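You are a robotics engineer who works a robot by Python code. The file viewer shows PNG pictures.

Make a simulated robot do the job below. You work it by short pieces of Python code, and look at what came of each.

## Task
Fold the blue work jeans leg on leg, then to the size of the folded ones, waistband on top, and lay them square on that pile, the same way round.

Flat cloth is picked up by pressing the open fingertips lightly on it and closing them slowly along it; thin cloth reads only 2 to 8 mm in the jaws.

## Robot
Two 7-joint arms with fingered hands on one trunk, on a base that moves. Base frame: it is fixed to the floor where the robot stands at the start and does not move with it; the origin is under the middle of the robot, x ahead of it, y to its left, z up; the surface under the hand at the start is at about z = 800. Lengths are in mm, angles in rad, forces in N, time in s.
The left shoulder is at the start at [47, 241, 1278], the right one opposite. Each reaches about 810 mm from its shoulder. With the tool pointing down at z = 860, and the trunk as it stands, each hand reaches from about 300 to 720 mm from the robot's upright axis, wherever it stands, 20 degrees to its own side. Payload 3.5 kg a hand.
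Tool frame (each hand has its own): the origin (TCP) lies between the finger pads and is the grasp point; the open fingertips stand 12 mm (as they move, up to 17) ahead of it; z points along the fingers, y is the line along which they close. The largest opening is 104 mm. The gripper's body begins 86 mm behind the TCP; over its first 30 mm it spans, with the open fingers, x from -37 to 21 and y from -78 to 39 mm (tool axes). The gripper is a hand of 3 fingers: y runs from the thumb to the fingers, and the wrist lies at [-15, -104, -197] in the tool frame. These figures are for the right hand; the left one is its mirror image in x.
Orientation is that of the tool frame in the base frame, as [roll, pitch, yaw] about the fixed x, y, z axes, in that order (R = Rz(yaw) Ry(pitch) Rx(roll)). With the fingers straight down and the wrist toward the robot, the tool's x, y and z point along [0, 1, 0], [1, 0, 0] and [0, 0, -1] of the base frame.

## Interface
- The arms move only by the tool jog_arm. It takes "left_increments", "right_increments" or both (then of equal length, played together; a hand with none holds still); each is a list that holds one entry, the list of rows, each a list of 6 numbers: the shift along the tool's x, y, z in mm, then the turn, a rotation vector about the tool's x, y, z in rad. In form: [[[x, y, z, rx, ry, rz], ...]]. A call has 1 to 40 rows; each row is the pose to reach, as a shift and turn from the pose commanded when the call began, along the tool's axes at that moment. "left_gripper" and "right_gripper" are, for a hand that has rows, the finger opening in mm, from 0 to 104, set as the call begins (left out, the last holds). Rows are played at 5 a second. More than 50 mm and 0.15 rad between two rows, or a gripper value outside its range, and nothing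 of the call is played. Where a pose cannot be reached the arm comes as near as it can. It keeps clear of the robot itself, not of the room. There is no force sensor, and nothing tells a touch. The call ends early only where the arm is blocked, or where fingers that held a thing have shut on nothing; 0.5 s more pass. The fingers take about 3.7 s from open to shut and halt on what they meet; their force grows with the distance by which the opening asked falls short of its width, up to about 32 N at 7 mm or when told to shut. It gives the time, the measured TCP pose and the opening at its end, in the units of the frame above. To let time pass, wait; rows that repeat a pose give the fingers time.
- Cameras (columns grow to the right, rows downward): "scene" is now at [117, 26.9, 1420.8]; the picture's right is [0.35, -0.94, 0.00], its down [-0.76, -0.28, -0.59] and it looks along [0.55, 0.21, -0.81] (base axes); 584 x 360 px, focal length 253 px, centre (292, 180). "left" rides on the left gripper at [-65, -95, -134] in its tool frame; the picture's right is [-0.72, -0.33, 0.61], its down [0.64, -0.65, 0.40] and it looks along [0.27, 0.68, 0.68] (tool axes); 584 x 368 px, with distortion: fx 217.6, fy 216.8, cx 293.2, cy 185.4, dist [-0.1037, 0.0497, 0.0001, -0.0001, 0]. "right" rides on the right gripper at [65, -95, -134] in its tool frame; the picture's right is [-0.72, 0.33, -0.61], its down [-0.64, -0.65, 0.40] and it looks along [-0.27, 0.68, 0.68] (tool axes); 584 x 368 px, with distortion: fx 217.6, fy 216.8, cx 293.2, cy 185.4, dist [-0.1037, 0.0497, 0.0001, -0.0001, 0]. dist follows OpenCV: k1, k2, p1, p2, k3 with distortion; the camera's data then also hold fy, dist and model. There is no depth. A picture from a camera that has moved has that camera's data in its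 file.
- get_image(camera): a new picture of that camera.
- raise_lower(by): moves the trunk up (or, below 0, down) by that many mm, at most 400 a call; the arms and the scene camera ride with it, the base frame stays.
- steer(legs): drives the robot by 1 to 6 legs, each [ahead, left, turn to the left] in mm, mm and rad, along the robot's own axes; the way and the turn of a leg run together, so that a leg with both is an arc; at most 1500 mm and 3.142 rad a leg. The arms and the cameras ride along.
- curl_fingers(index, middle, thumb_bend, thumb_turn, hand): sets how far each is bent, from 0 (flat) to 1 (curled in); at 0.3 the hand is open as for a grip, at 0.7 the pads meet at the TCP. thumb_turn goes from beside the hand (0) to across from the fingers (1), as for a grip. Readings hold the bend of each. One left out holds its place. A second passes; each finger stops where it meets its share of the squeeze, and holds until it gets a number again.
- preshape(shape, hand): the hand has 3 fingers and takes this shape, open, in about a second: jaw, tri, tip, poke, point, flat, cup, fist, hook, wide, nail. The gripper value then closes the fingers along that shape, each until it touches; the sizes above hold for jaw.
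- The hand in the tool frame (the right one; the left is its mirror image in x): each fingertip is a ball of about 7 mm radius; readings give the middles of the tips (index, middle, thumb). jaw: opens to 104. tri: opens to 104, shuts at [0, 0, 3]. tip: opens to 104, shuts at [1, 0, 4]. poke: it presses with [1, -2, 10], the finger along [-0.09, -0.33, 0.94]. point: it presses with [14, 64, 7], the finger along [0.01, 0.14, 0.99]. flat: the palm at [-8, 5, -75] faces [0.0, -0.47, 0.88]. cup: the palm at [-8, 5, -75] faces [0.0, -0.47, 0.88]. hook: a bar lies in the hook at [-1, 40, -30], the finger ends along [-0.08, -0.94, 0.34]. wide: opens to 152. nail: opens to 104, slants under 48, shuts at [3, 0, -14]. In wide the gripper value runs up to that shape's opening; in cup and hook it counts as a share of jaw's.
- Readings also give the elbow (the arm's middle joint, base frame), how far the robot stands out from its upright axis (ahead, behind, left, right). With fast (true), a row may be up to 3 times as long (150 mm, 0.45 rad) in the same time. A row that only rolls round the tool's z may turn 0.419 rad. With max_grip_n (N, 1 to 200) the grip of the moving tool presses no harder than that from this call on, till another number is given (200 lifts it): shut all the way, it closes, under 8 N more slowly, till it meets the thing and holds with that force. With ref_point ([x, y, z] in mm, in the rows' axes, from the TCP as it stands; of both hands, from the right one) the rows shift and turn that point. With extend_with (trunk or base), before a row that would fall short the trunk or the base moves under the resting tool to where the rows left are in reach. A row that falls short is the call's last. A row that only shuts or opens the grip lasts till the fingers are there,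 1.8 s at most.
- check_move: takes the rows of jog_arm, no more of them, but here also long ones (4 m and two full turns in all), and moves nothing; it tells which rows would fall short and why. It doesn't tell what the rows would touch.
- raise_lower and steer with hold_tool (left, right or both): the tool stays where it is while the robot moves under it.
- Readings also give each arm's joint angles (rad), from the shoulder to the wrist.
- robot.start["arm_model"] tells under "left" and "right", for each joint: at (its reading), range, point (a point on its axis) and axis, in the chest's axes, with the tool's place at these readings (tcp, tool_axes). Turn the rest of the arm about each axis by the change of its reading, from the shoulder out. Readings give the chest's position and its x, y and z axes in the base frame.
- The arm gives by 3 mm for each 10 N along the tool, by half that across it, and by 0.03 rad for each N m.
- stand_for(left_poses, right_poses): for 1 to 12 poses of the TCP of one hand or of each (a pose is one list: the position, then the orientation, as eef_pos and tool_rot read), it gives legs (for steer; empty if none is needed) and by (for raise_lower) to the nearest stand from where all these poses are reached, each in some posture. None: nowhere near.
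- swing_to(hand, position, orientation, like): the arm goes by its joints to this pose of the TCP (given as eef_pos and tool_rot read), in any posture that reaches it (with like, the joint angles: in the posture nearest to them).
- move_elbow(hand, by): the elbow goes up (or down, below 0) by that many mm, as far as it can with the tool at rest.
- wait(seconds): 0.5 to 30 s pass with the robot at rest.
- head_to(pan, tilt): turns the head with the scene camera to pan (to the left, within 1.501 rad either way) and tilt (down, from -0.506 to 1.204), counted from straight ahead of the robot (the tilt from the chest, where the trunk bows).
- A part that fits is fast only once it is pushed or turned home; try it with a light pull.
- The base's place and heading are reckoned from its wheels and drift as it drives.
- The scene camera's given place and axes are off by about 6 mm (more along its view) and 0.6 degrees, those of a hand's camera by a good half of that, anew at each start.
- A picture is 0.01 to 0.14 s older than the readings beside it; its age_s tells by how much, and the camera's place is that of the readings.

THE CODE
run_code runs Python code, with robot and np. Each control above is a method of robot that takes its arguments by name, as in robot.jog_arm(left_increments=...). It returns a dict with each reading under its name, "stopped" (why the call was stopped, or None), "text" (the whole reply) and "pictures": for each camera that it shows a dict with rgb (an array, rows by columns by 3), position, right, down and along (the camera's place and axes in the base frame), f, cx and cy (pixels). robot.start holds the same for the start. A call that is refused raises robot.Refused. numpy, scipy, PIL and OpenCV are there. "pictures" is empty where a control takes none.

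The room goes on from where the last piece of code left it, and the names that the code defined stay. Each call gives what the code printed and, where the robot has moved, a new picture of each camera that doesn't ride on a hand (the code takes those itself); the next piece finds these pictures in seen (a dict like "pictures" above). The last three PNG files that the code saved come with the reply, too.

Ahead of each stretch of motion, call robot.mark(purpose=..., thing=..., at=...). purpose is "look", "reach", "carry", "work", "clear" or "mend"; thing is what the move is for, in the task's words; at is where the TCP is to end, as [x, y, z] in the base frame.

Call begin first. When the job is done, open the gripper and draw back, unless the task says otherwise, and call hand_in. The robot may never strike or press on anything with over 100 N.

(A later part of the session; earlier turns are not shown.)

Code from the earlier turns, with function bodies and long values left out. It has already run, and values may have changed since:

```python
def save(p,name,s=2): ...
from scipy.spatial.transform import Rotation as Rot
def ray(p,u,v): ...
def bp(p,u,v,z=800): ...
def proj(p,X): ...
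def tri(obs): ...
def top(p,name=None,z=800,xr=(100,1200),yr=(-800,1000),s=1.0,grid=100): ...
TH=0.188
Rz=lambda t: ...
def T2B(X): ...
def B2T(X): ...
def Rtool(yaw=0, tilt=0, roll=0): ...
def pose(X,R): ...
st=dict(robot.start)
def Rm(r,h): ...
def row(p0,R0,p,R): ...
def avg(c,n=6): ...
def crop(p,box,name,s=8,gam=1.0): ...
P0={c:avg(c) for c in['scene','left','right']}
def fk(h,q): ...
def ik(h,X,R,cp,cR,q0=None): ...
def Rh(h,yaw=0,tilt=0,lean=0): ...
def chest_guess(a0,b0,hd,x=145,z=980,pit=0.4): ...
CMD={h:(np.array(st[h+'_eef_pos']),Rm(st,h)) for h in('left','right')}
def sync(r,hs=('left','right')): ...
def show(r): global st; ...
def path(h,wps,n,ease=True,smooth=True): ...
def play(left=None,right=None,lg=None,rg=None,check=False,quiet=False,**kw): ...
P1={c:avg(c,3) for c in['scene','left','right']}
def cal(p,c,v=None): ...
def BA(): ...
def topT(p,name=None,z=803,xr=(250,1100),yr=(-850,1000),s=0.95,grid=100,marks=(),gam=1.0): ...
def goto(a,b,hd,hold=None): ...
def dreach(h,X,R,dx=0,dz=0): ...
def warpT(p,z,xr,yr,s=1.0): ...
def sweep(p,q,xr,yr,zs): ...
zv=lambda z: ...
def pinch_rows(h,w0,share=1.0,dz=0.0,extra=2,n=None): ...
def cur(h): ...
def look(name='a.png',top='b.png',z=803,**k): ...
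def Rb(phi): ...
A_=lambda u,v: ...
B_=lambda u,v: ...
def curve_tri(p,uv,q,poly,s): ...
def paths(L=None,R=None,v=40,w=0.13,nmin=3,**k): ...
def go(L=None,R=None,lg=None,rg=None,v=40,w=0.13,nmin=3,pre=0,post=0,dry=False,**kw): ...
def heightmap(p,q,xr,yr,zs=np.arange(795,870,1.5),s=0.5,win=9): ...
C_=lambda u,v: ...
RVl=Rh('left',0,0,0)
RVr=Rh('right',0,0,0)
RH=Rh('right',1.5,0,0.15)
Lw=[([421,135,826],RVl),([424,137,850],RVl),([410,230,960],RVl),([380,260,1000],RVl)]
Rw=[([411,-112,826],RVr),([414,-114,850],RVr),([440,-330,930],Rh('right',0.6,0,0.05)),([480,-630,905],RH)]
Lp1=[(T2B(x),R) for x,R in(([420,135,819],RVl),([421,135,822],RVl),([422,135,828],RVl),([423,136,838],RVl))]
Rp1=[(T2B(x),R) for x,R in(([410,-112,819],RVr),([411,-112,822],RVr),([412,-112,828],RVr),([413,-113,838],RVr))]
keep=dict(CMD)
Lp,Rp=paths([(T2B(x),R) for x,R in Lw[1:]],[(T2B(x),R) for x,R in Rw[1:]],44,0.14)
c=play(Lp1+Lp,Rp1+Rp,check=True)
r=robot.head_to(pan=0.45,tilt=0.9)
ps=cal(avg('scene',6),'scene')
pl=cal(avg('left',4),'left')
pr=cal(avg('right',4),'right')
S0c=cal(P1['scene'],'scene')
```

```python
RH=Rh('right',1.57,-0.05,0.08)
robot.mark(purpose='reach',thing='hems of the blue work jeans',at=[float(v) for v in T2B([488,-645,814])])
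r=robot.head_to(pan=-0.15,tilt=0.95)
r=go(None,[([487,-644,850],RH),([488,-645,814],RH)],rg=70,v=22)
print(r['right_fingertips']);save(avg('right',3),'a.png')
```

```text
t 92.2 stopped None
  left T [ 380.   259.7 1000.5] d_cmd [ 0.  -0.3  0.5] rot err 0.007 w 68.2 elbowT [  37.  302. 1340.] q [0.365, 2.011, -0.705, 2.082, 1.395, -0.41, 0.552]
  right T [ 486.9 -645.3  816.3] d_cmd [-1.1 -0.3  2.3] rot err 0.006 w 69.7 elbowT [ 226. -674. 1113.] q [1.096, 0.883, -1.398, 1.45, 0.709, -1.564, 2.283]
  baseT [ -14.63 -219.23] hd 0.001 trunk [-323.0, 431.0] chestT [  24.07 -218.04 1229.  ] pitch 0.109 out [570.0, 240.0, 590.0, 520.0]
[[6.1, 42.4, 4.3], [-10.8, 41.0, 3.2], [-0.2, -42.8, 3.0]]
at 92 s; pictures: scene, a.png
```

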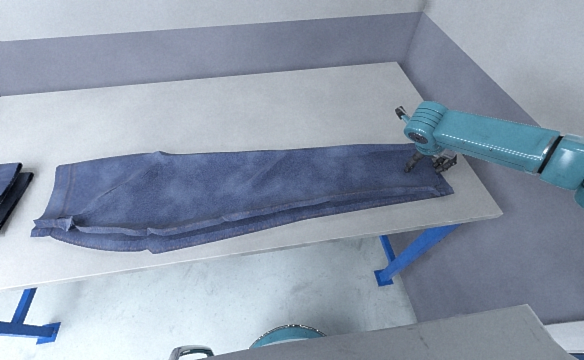

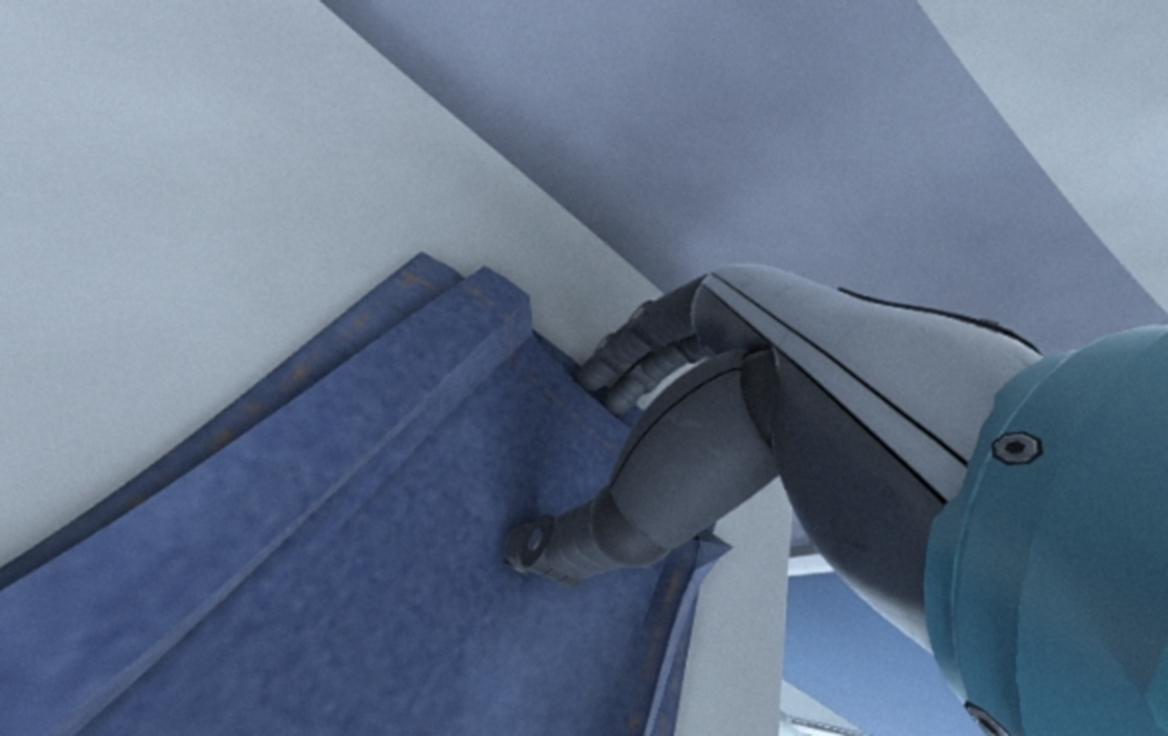

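```python
robot.mark(purpose='work',thing='hems of the blue work jeans',at=[float(v) for v in T2B([488,-215,850])])
r=play(None,pinch_rows('right',70,0.7,-0.5,extra=3),rg=0)
print(r['right_fingertips']);save(avg('right',3),'a.png')
def Ra(phi): return Rz(TH)@Rot.from_euler('x',phi).as_matrix()@Rz(-TH)
c0=cur('right')
r=go(None,[(c0+[0,25,50],RH),(c0+[0,55,95],Ra(-0.15)@RH)],v=22)
print(r['right_fingertips'],B2T(Ra(-0.15)@RH[:,2]));save(avg('right',3),'b.png');p=look('c.png',None)
```

```text
t 95.9 stopped None
  left T [ 380.1  259.3 1000.5] d_cmd [ 0.1 -0.7  0.5] rot err 0.007 w 68.2 elbowT [  37.  302. 1340.] q [0.365, 2.011, -0.705, 2.084, 1.396, -0.41, 0.552]
  right T [ 487.  -622.8  815.9] d_cmd [-1.  -0.9  2.4] rot err 0.006 w 0.0 elbowT [ 232. -666. 1108.] q [1.091, 0.848, -1.389, 1.475, 0.702, -1.604, 2.321]
  baseT [ -14.63 -219.23] hd 0.001 trunk [-323.0, 431.0] chestT [  24.23 -218.27 1228.9 ] pitch 0.110 out [570.0, 240.0, 590.0, 520.0]
[[6.5, 4.4, 4.0], [-11.0, 5.1, 4.3], [-0.7, -15.1, 3.3]]
t 97.8 stopped None
  left T [ 380.4  259.2 1000.6] d_cmd [ 0.4 -0.8  0.6] rot err 0.007 w 68.2 elbowT [  37.  303. 1340.] q [0.363, 2.009, -0.705, 2.082, 1.391, -0.41, 0.553]
  right T [ 487.5 -566.9  908.6] d_cmd [-0.4 -0.   0.1] rot err 0.005 w 0.0 elbowT [ 264. -644. 1131.] q [1.244, 0.75, -1.4, 1.662, 0.703, -1.998, 2.405]
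  baseT [ -14.63 -219.23] hd 0.001 trunk [-323.0, 431.0] chestT [  24.47 -218.63 1229.6 ] pitch 0.109 out [570.0, 240.0, 590.0, 500.0]
[[6.4, 2.6, 3.7], [-11.4, 5.2, 4.7], [-0.7, -15.1, 3.3]] [ 0.08 -0.1  -0.99]
at 98 s; pictures: scene, a.png, b.png, c.png
```

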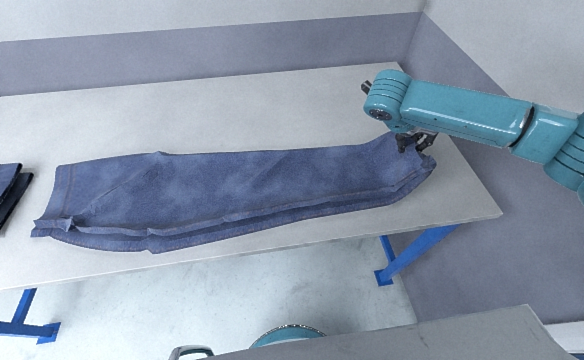

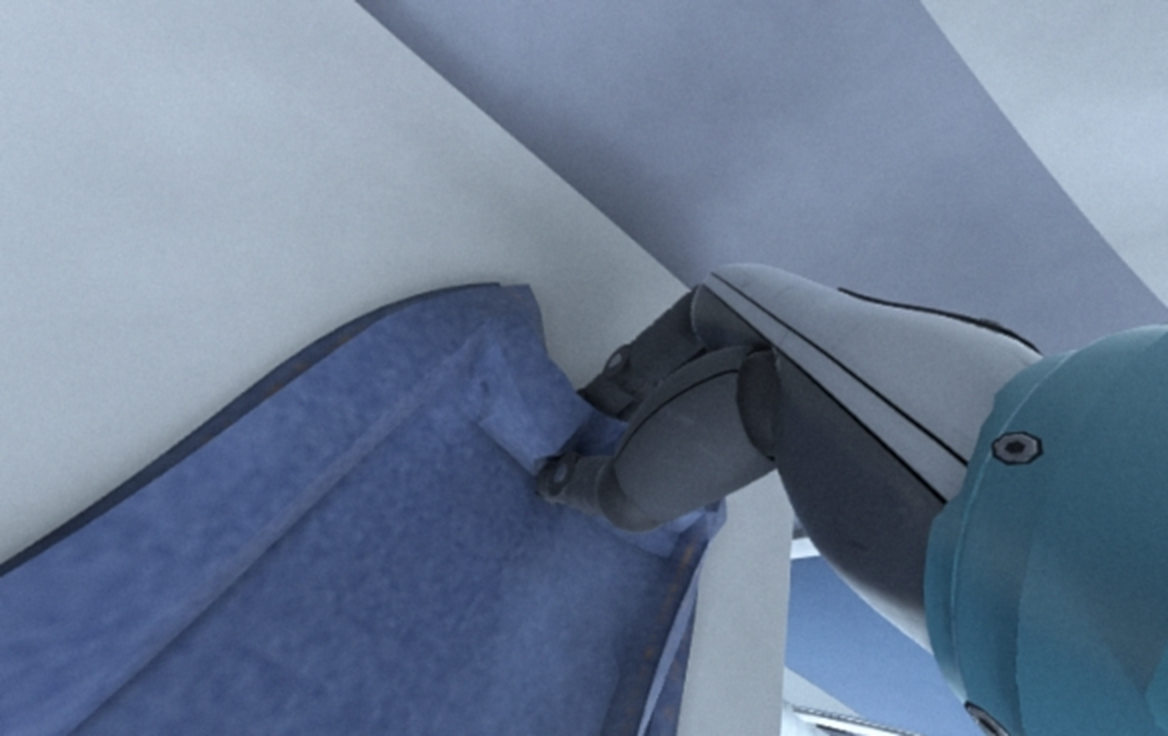

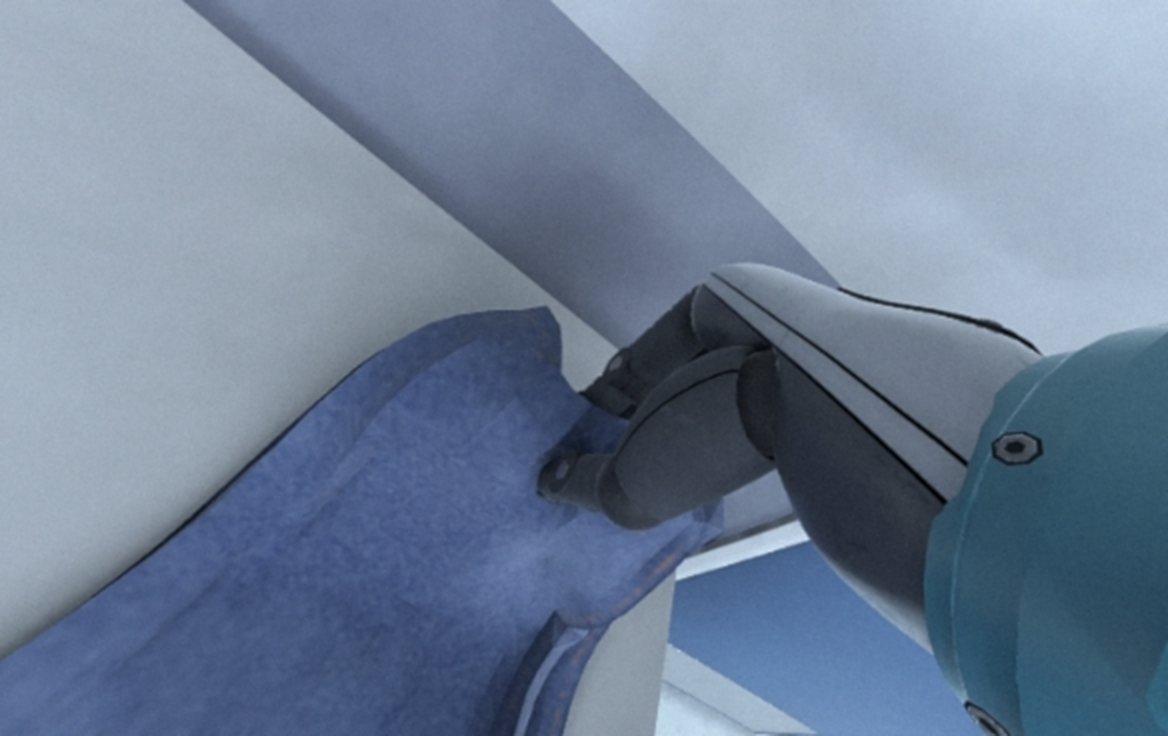

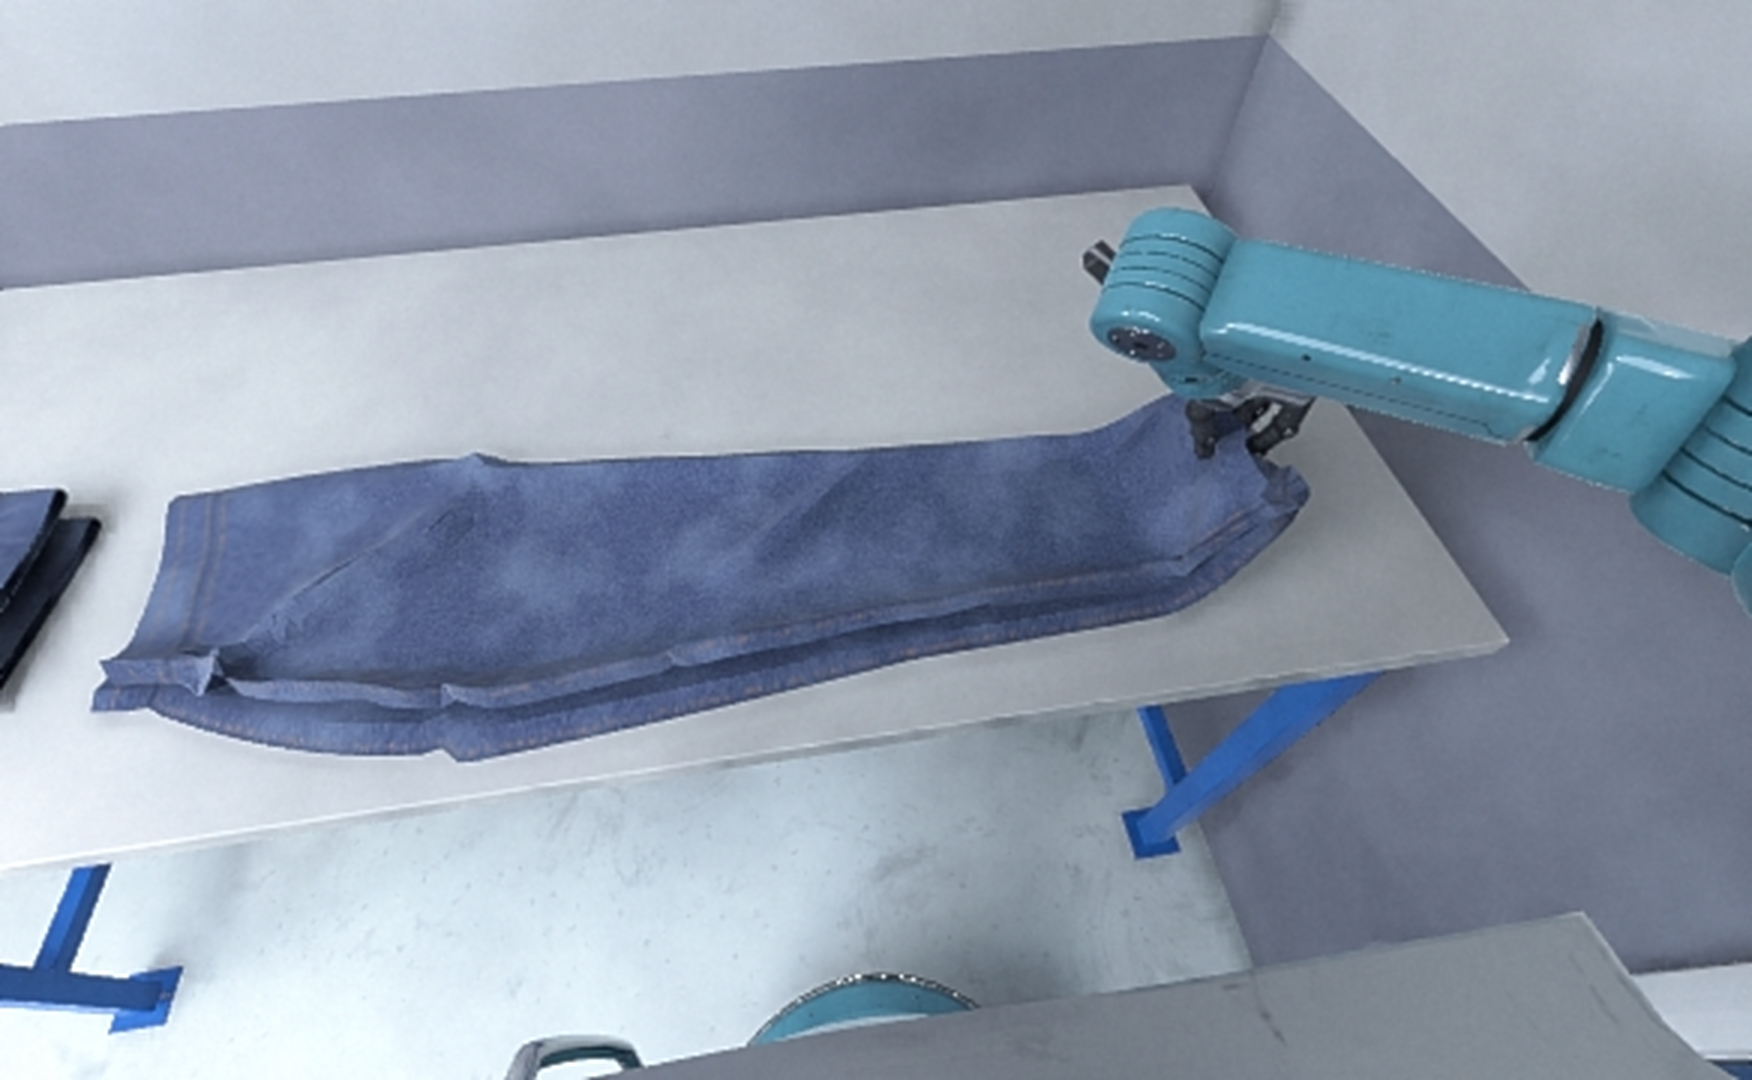

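```python
r=goto(35,165,0.0,hold='right')
r=robot.head_to(pan=-0.35,tilt=0.95);sync(r,['left'])
arc=[([488,-500,960],Ra(-0.4)@RH),([488,-425,978],Ra(-0.65)@RH),([488,-345,945],Ra(-0.8)@RH),([488,-280,885],Ra(-0.85)@RH)]
c=go(None,arc,v=25,dry=True)
p=look()
```

```text
t 106.5 stopped None
  left T [ 437.1  648.9 1000.6] d_cmd [ 57.1 388.9   0.6] rot err 0.006 w 68.2 elbowT [  93.  694. 1340.] q [0.363, 2.009, -0.705, 2.082, 1.393, -0.41, 0.553]
  right T [ 493.4 -561.1  908.8] d_cmd [5.4 5.8 0.3] rot err 0.007 w 0.0 elbowT [ 212. -346. 1176.] q [1.21, 1.246, -1.389, 1.016, 0.798, -1.121, 1.656]
  baseT [ 44.12 170.36] hd -0.001 trunk [-324.0, 431.0] chestT [  80.23  171.83 1229.5 ] pitch 0.109 out [520.0, 240.0, 590.0, 770.0]
19 every row is in reach
right fingertips at the last pose, as now bent (base frame): [[544.0, -180.0, 886.0], [528.0, -186.0, 885.0], [536.0, -169.0, 875.0]]
at 108 s; pictures: scene, a.png, b.png
```

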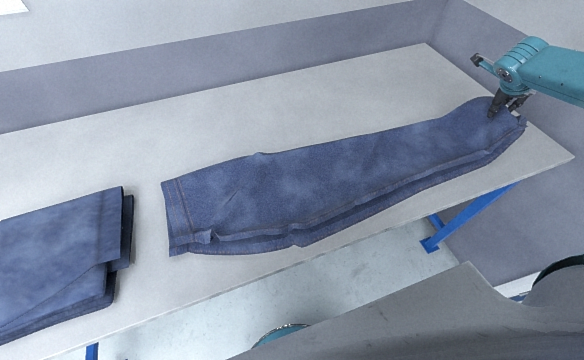

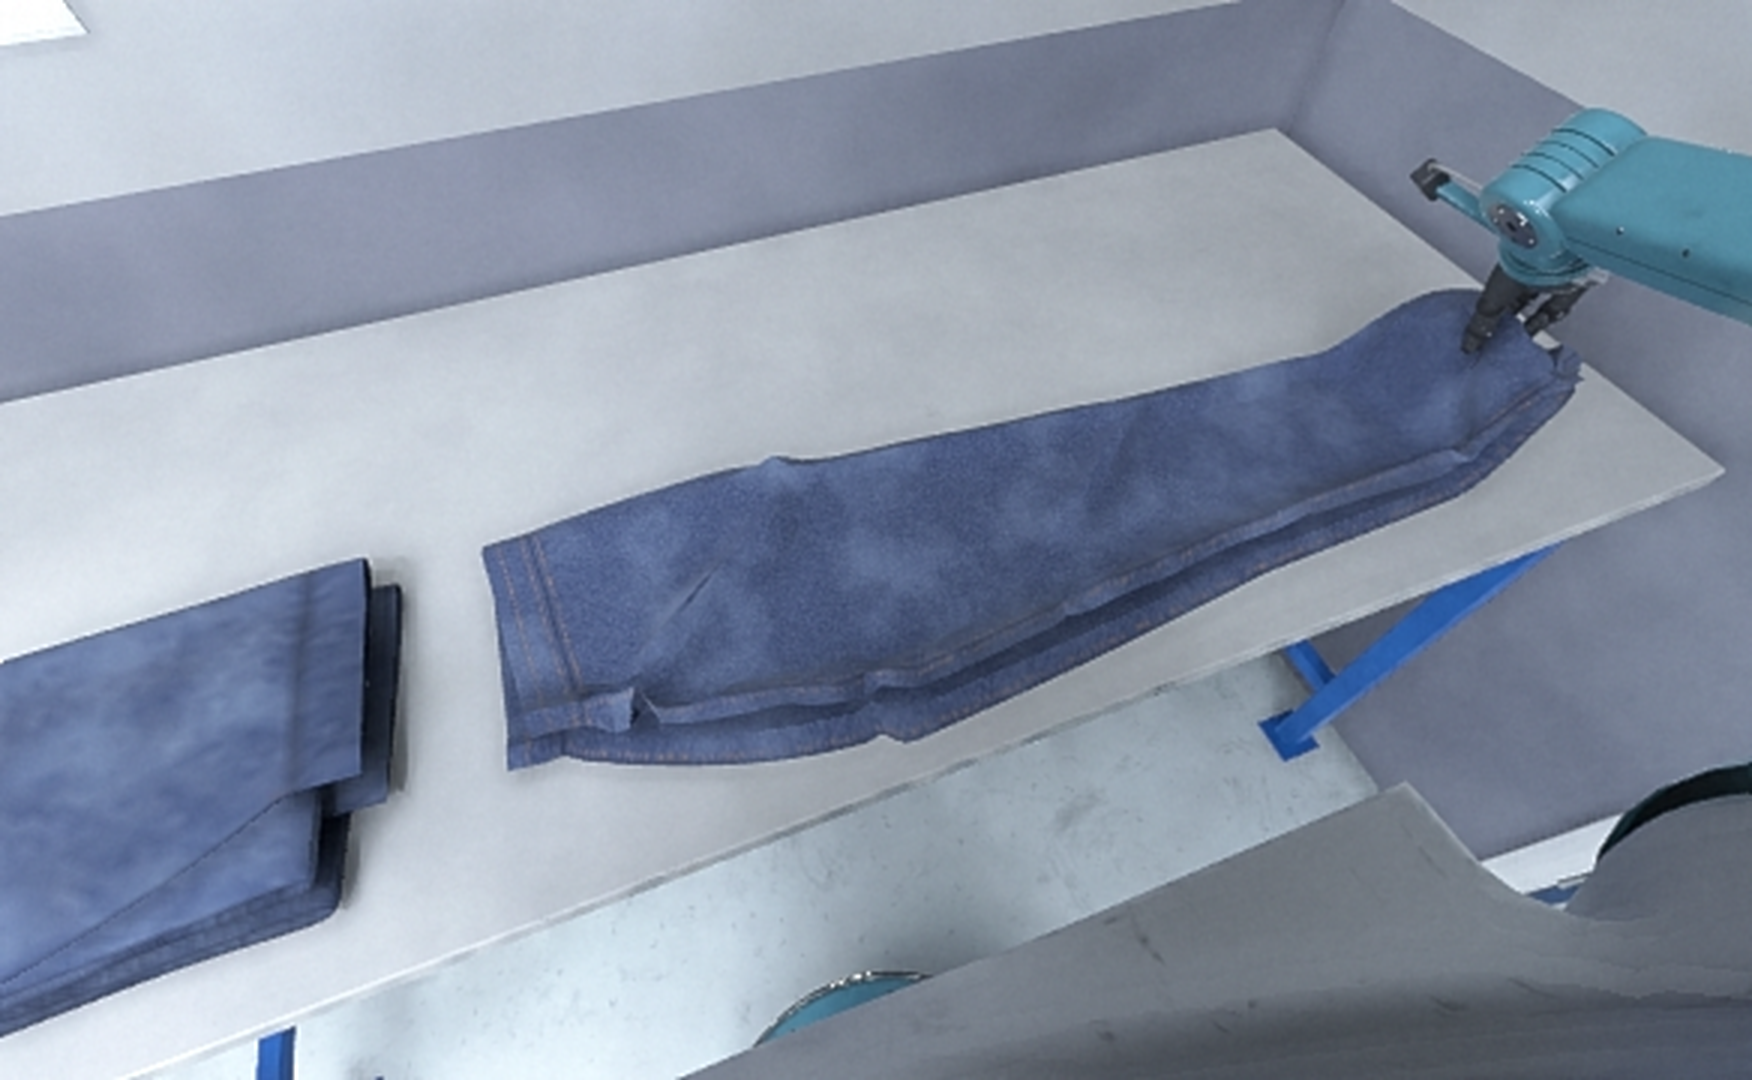

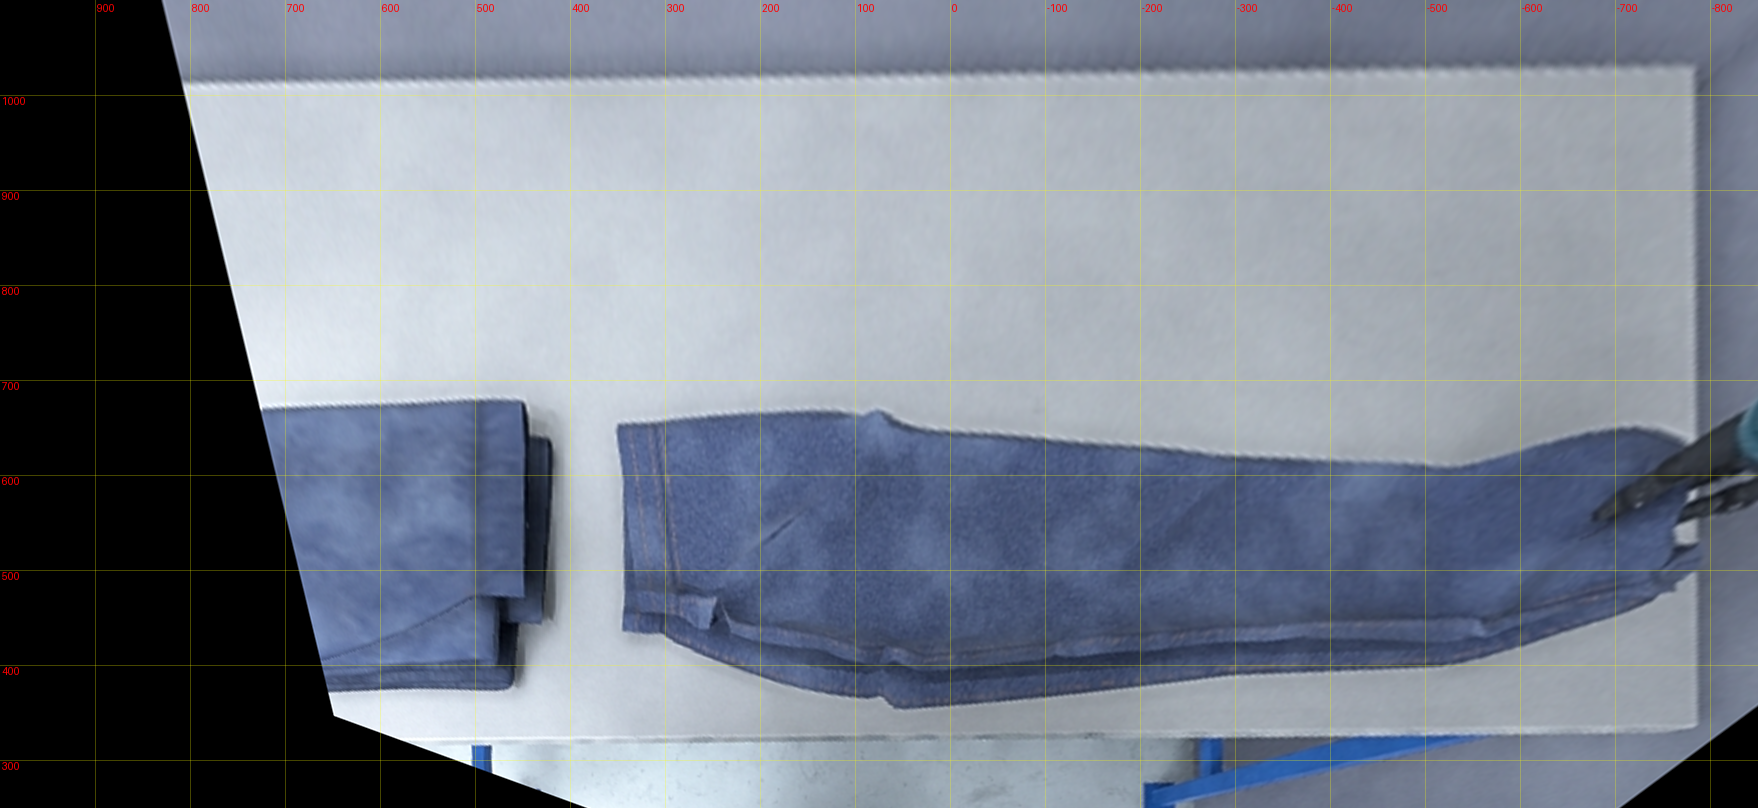

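```python
sync(st,['right'])
arc=[([494,-500,962],Ra(-0.4)@RH),([495,-425,980],Ra(-0.7)@RH),([495,-345,948],Ra(-0.85)@RH),([495,-280,880],Ra(-0.88)@RH)]
r=go(None,arc,v=25)
p=look();save(avg('right',3),'c.png')
```

```text
t 112.0 stopped None
  left T [ 437.2  649.  1000.4] d_cmd [ 0.1 -0.  -0.1] rot err 0.002 w 68.2 elbowT [  94.  694. 1341.] q [0.36, 2.011, -0.703, 2.082, 1.395, -0.408, 0.553]
  right T [ 495.  -279.9  879.7] d_cmd [ 0.   0.1 -0.3] rot err 0.006 w 0.0 elbowT [ 367. -197. 1163.] q [1.524, 0.501, -2.433, 1.487, 0.867, -2.012, 2.864]
  baseT [ 44.12 170.36] hd -0.001 trunk [-324.0, 431.0] chestT [  80.56  171.97 1229.2 ] pitch 0.110 out [520.0, 240.0, 590.0, 470.0]
at 112 s; pictures: scene, a.png, b.png, c.png
```

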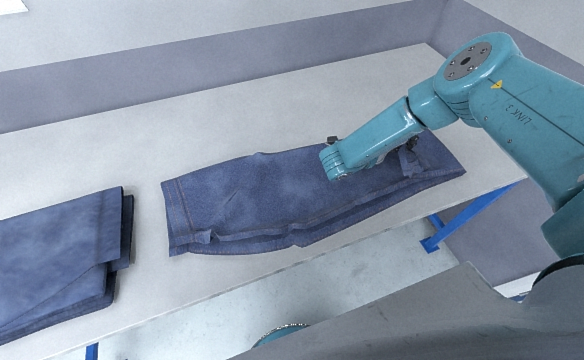

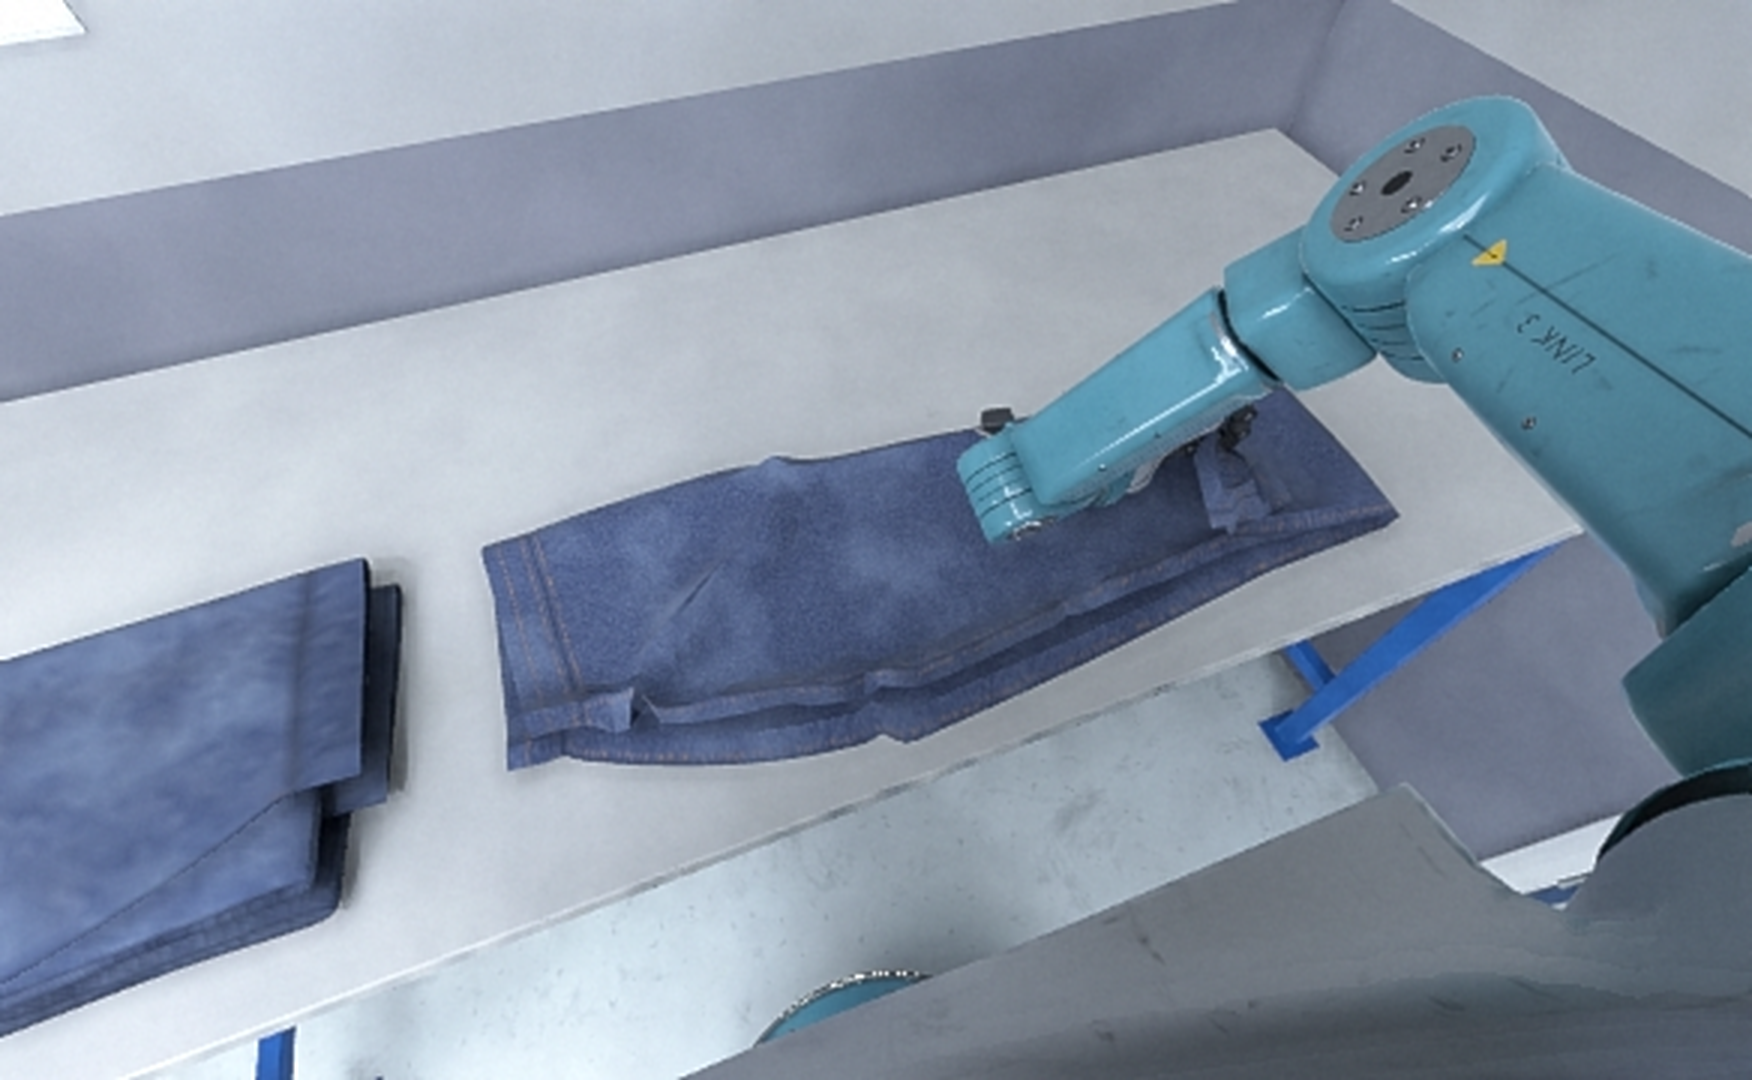

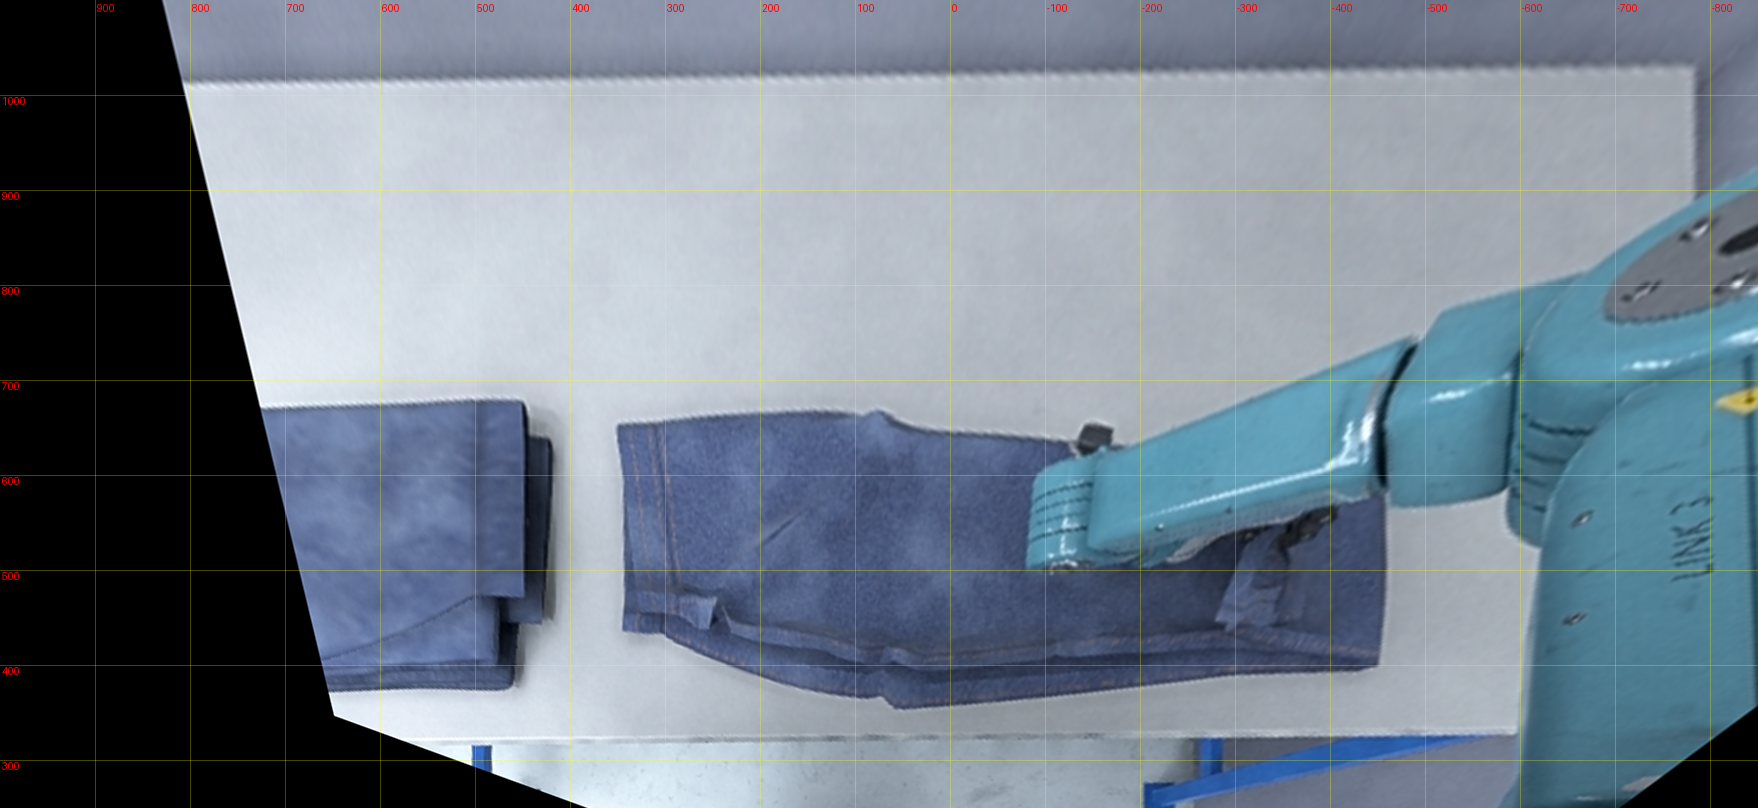

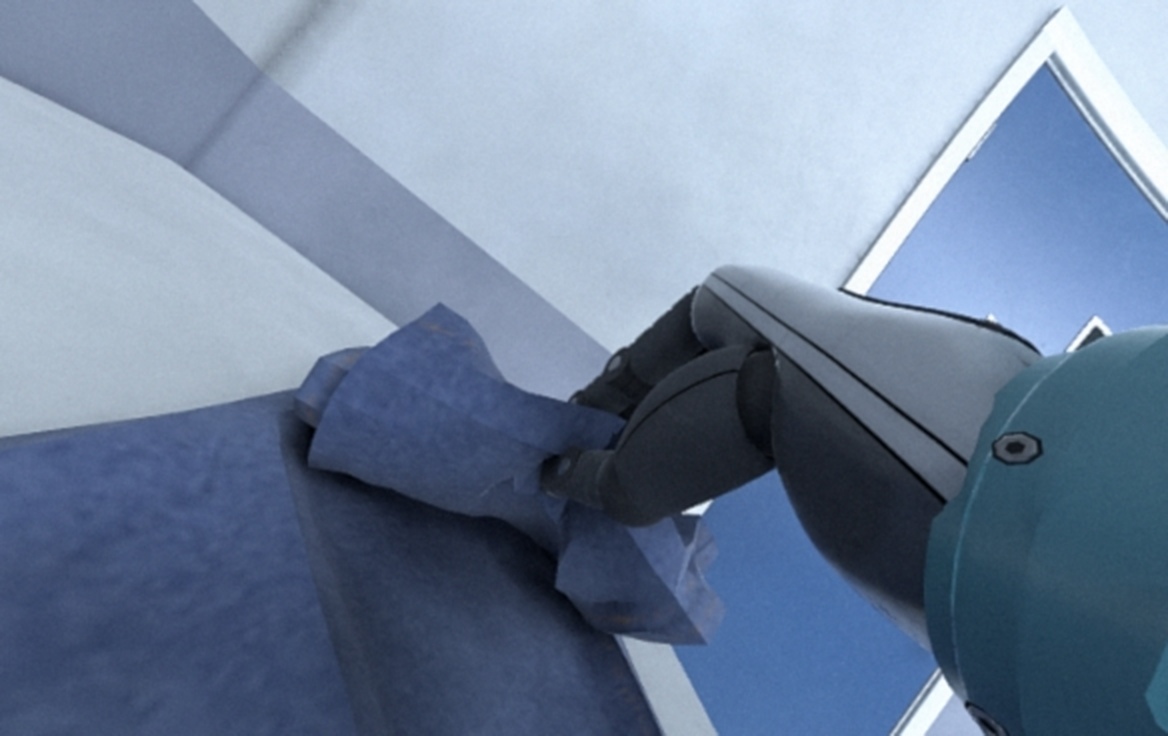

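```python
r=go(None,[([495,-270,852],Ra(-0.85)@RH)],v=12,quiet=True)
def byfinger(F,R,y=29): return (np.array(F,float)-B2T(R@np.array([0,y,4.])),R)
W_=[byfinger([495,-280,872],Ra(-0.75)@RH),byfinger([495,-255,850],Ra(-0.35)@RH),byfinger([495,-215,835],Ra(0.05)@RH),byfinger([495,-175,834],Ra(0.12)@RH),([495,-120,905],Ra(0.05)@RH)]
print([w[0].round() for w in W_])
robot.mark(purpose='clear',thing='hems of the blue work jeans',at=[float(v) for v in T2B([495,-120,905])])
r=go(None,W_,rg=44,v=20,w=0.1,pre=4)
p=look();save(avg('right',3),'c.png')
```

```text
Traceback (most recent call last):
  File "code47", line 5, in <module>
    print([w[0].round() for w in W_])
           ^^^^^^^^^^
AttributeError: 'list' object has no attribute 'round'. Did you mean: 'count'?
at 113 s; pictures: scene
```

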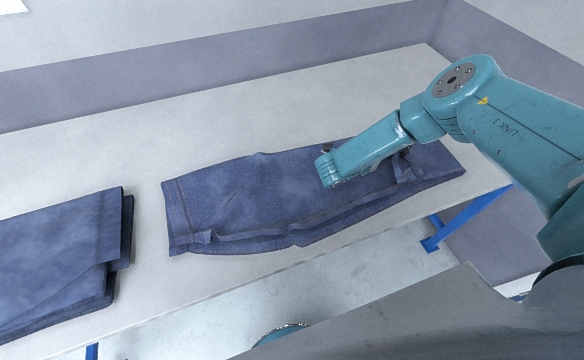

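```python
robot.mark(purpose='clear',thing='hems of the blue work jeans',at=[float(v) for v in T2B([495,-120,905])])
W_[-1]=([490,-125,895],Ra(0.2)@RH)
r=go(None,W_,rg=44,v=20,w=0.1,pre=4)
p=look();save(avg('right',3),'c.png')
```

```text
t 119.3 stopped None
  left T [ 437.1  649.1 1000.4] d_cmd [ 0.   0.1 -0.1] rot err 0.002 w 68.2 elbowT [  94.  694. 1341.] q [0.36, 2.009, -0.703, 2.082, 1.391, -0.408, 0.555]
  right T [ 489.4 -124.7  895.5] d_cmd [-0.6  0.3  0.5] rot err 0.003 w 44.4 elbowT [ 307. -289. 1205.] q [1.614, 0.902, -1.887, 1.934, 1.152, -1.562, 2.714]
  baseT [ 44.12 170.36] hd -0.001 trunk [-324.0, 431.0] chestT [  80.27  172.03 1229.8 ] pitch 0.109 out [520.0, 240.0, 590.0, 530.0]
at 119 s; pictures: scene, a.png, b.png, c.png
```

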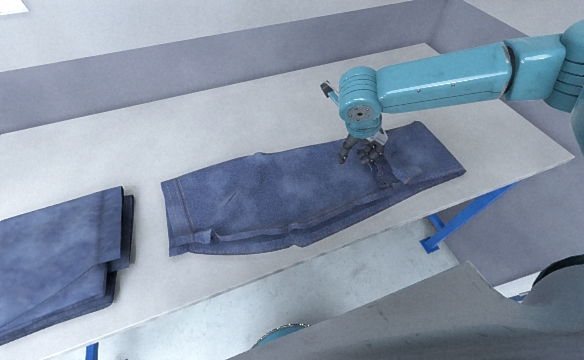

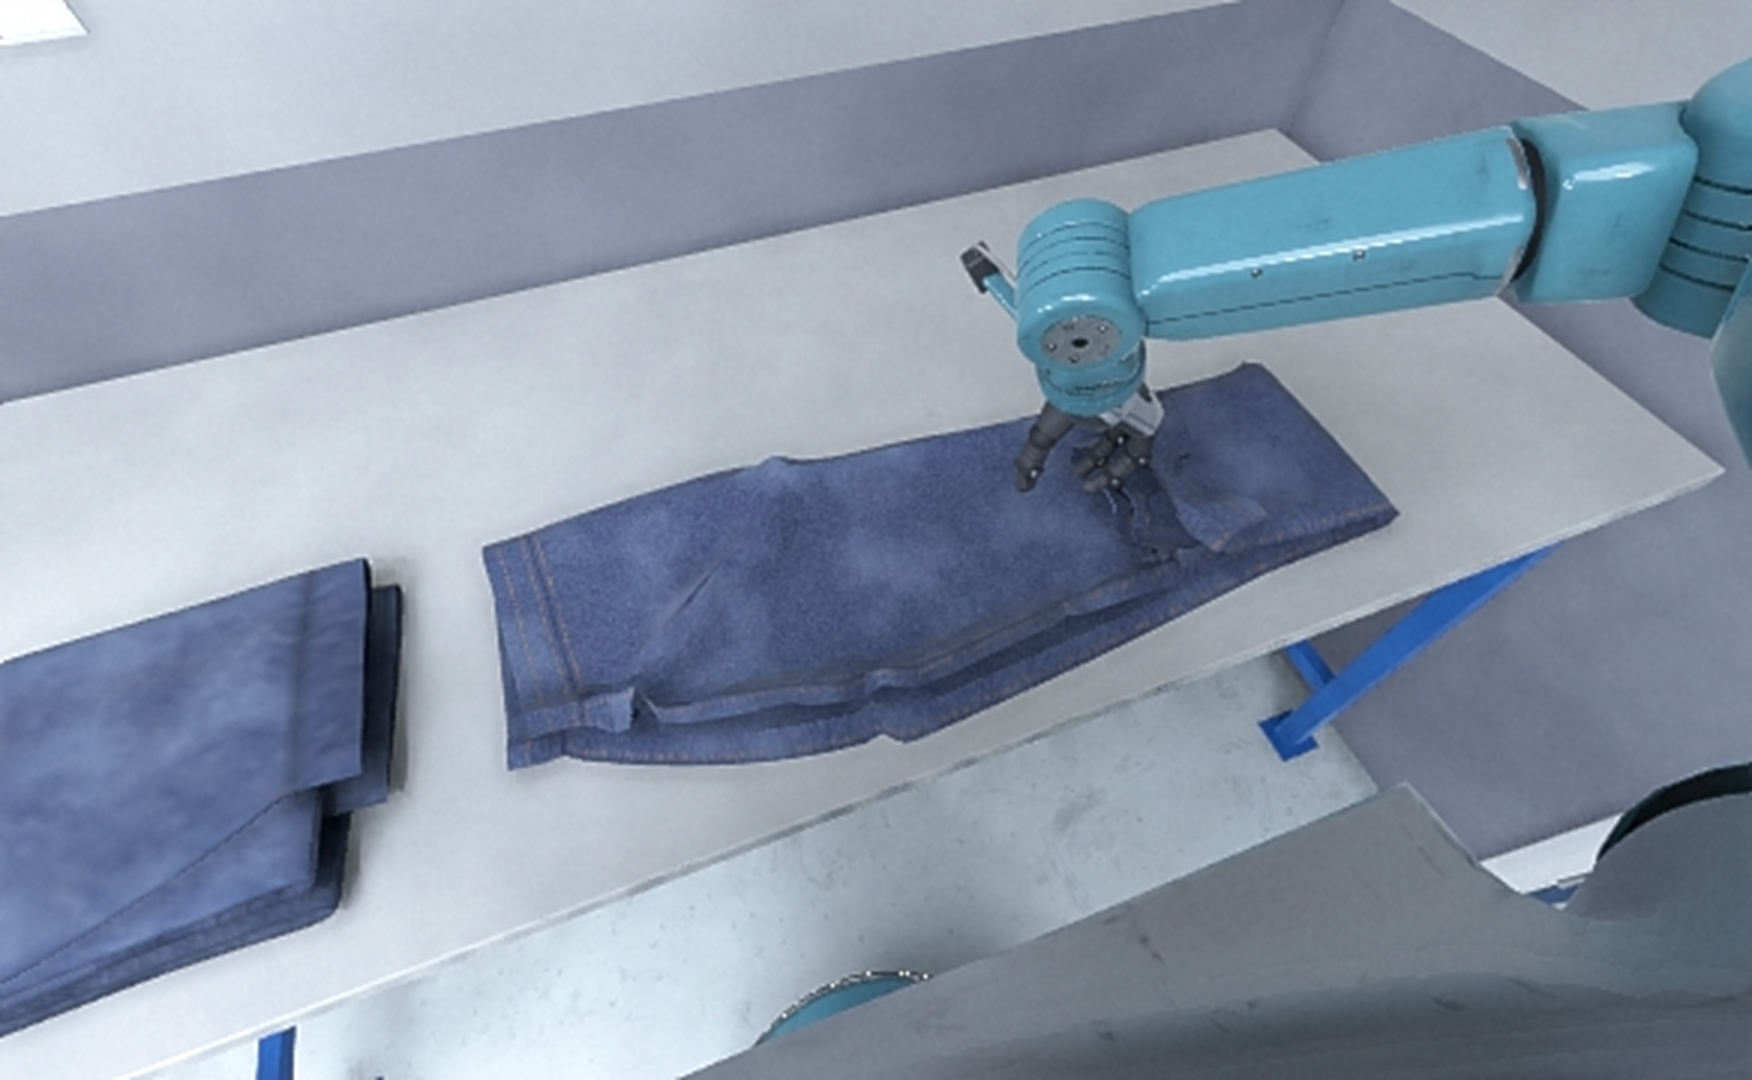

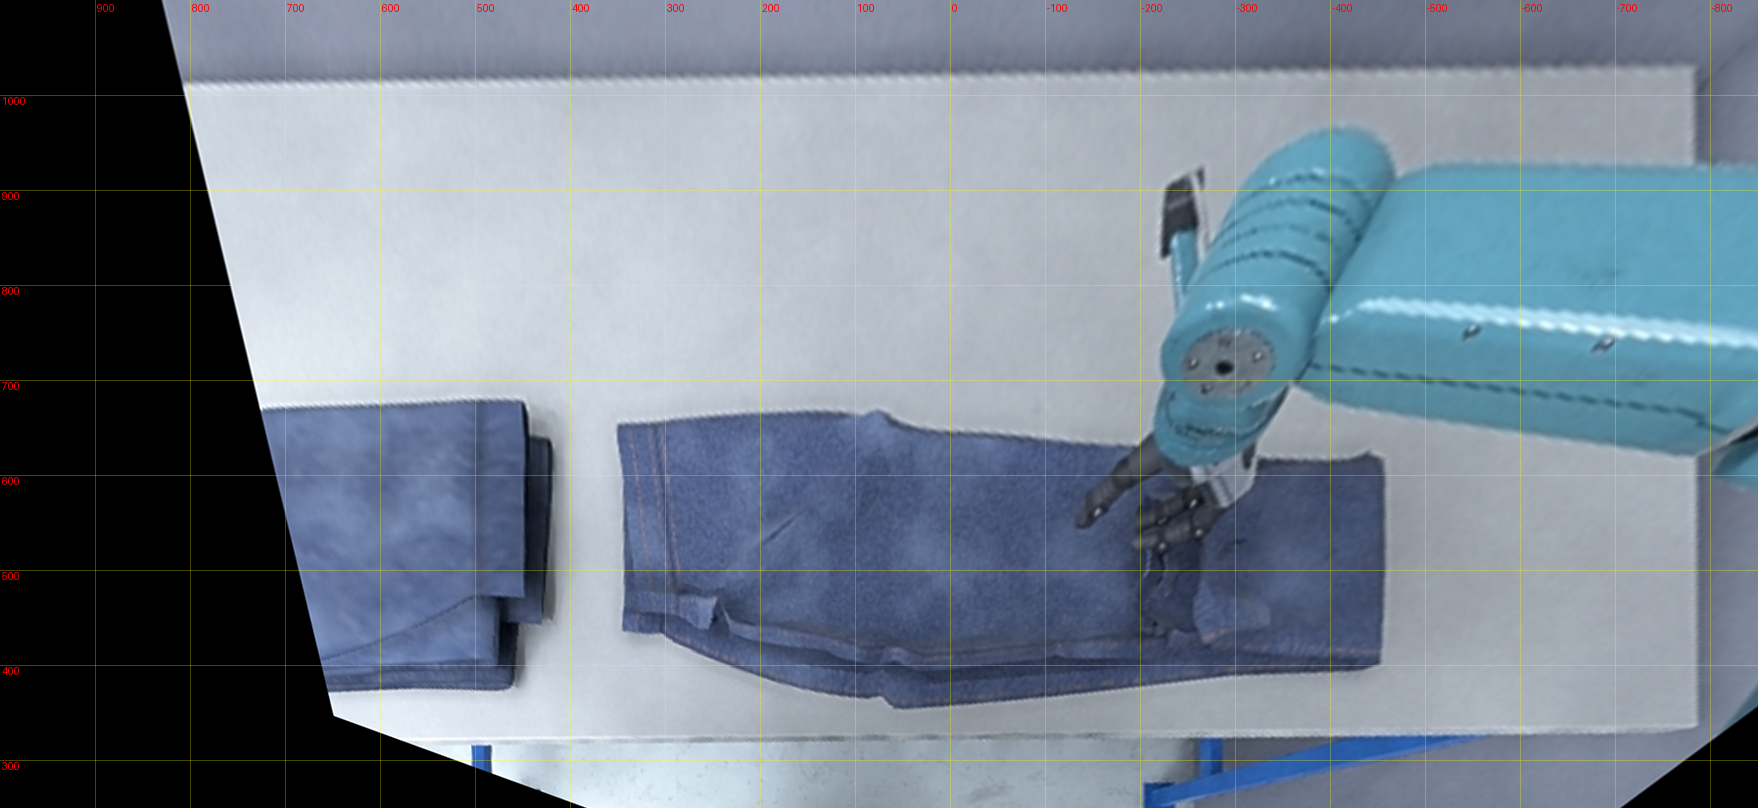

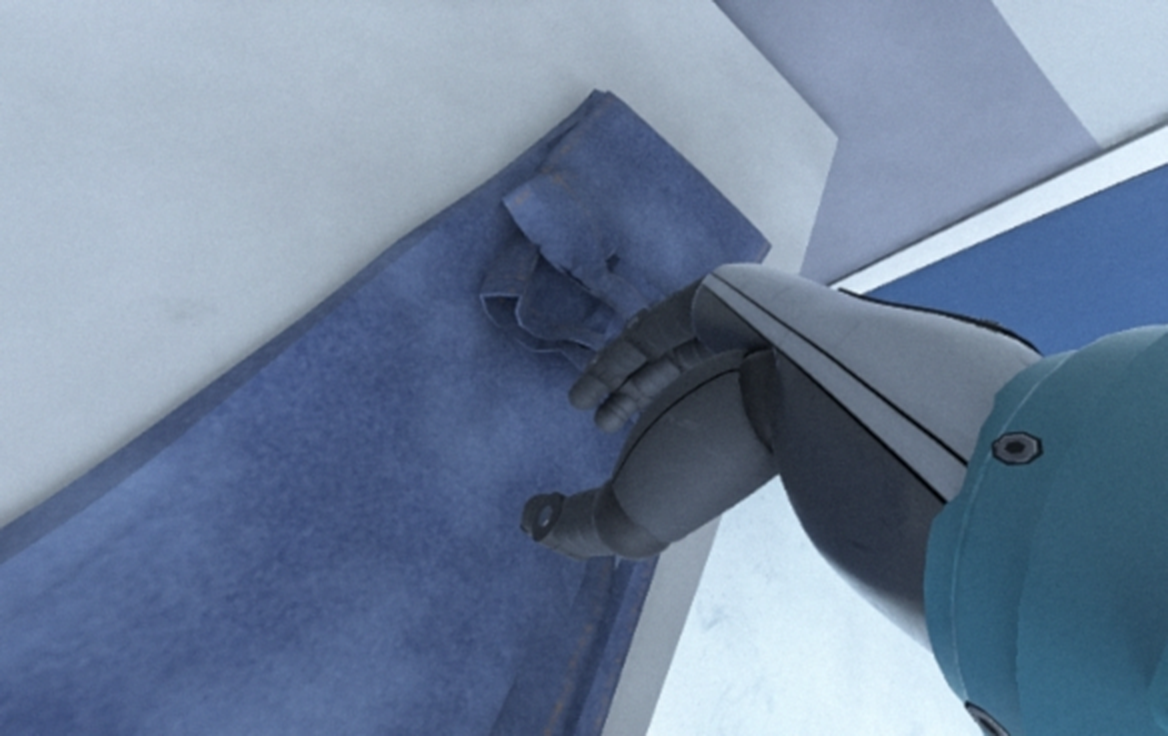

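```python
ps=cal(avg('scene',8),'scene');pr=cal(avg('right',6),'right')
crop(ps,(330,105,480,205),'a.png',11,0.65);crop(pr,(210,35,400,200),'b.png',7,0.6)
for n,a,b in(('fold far',(1250,364),(600,92)),('fold near',(1398,513),(771,246))):
    X,e=tri([(ps,a[0]/3,a[1]/3),(pr,b[0]/2,b[1]/2)]);print(n,B2T(X),e)
```

```text
fold far [ 603.96 -423.18  822.39] [array([-0.1,  0.2]), array([ 0.1, -0.4])]
fold near [ 395.73 -432.01  822.7 ] [array([ 0.4, -0.4]), array([-0.4,  0.7])]
at 119 s; pictures: a.png, b.png
```

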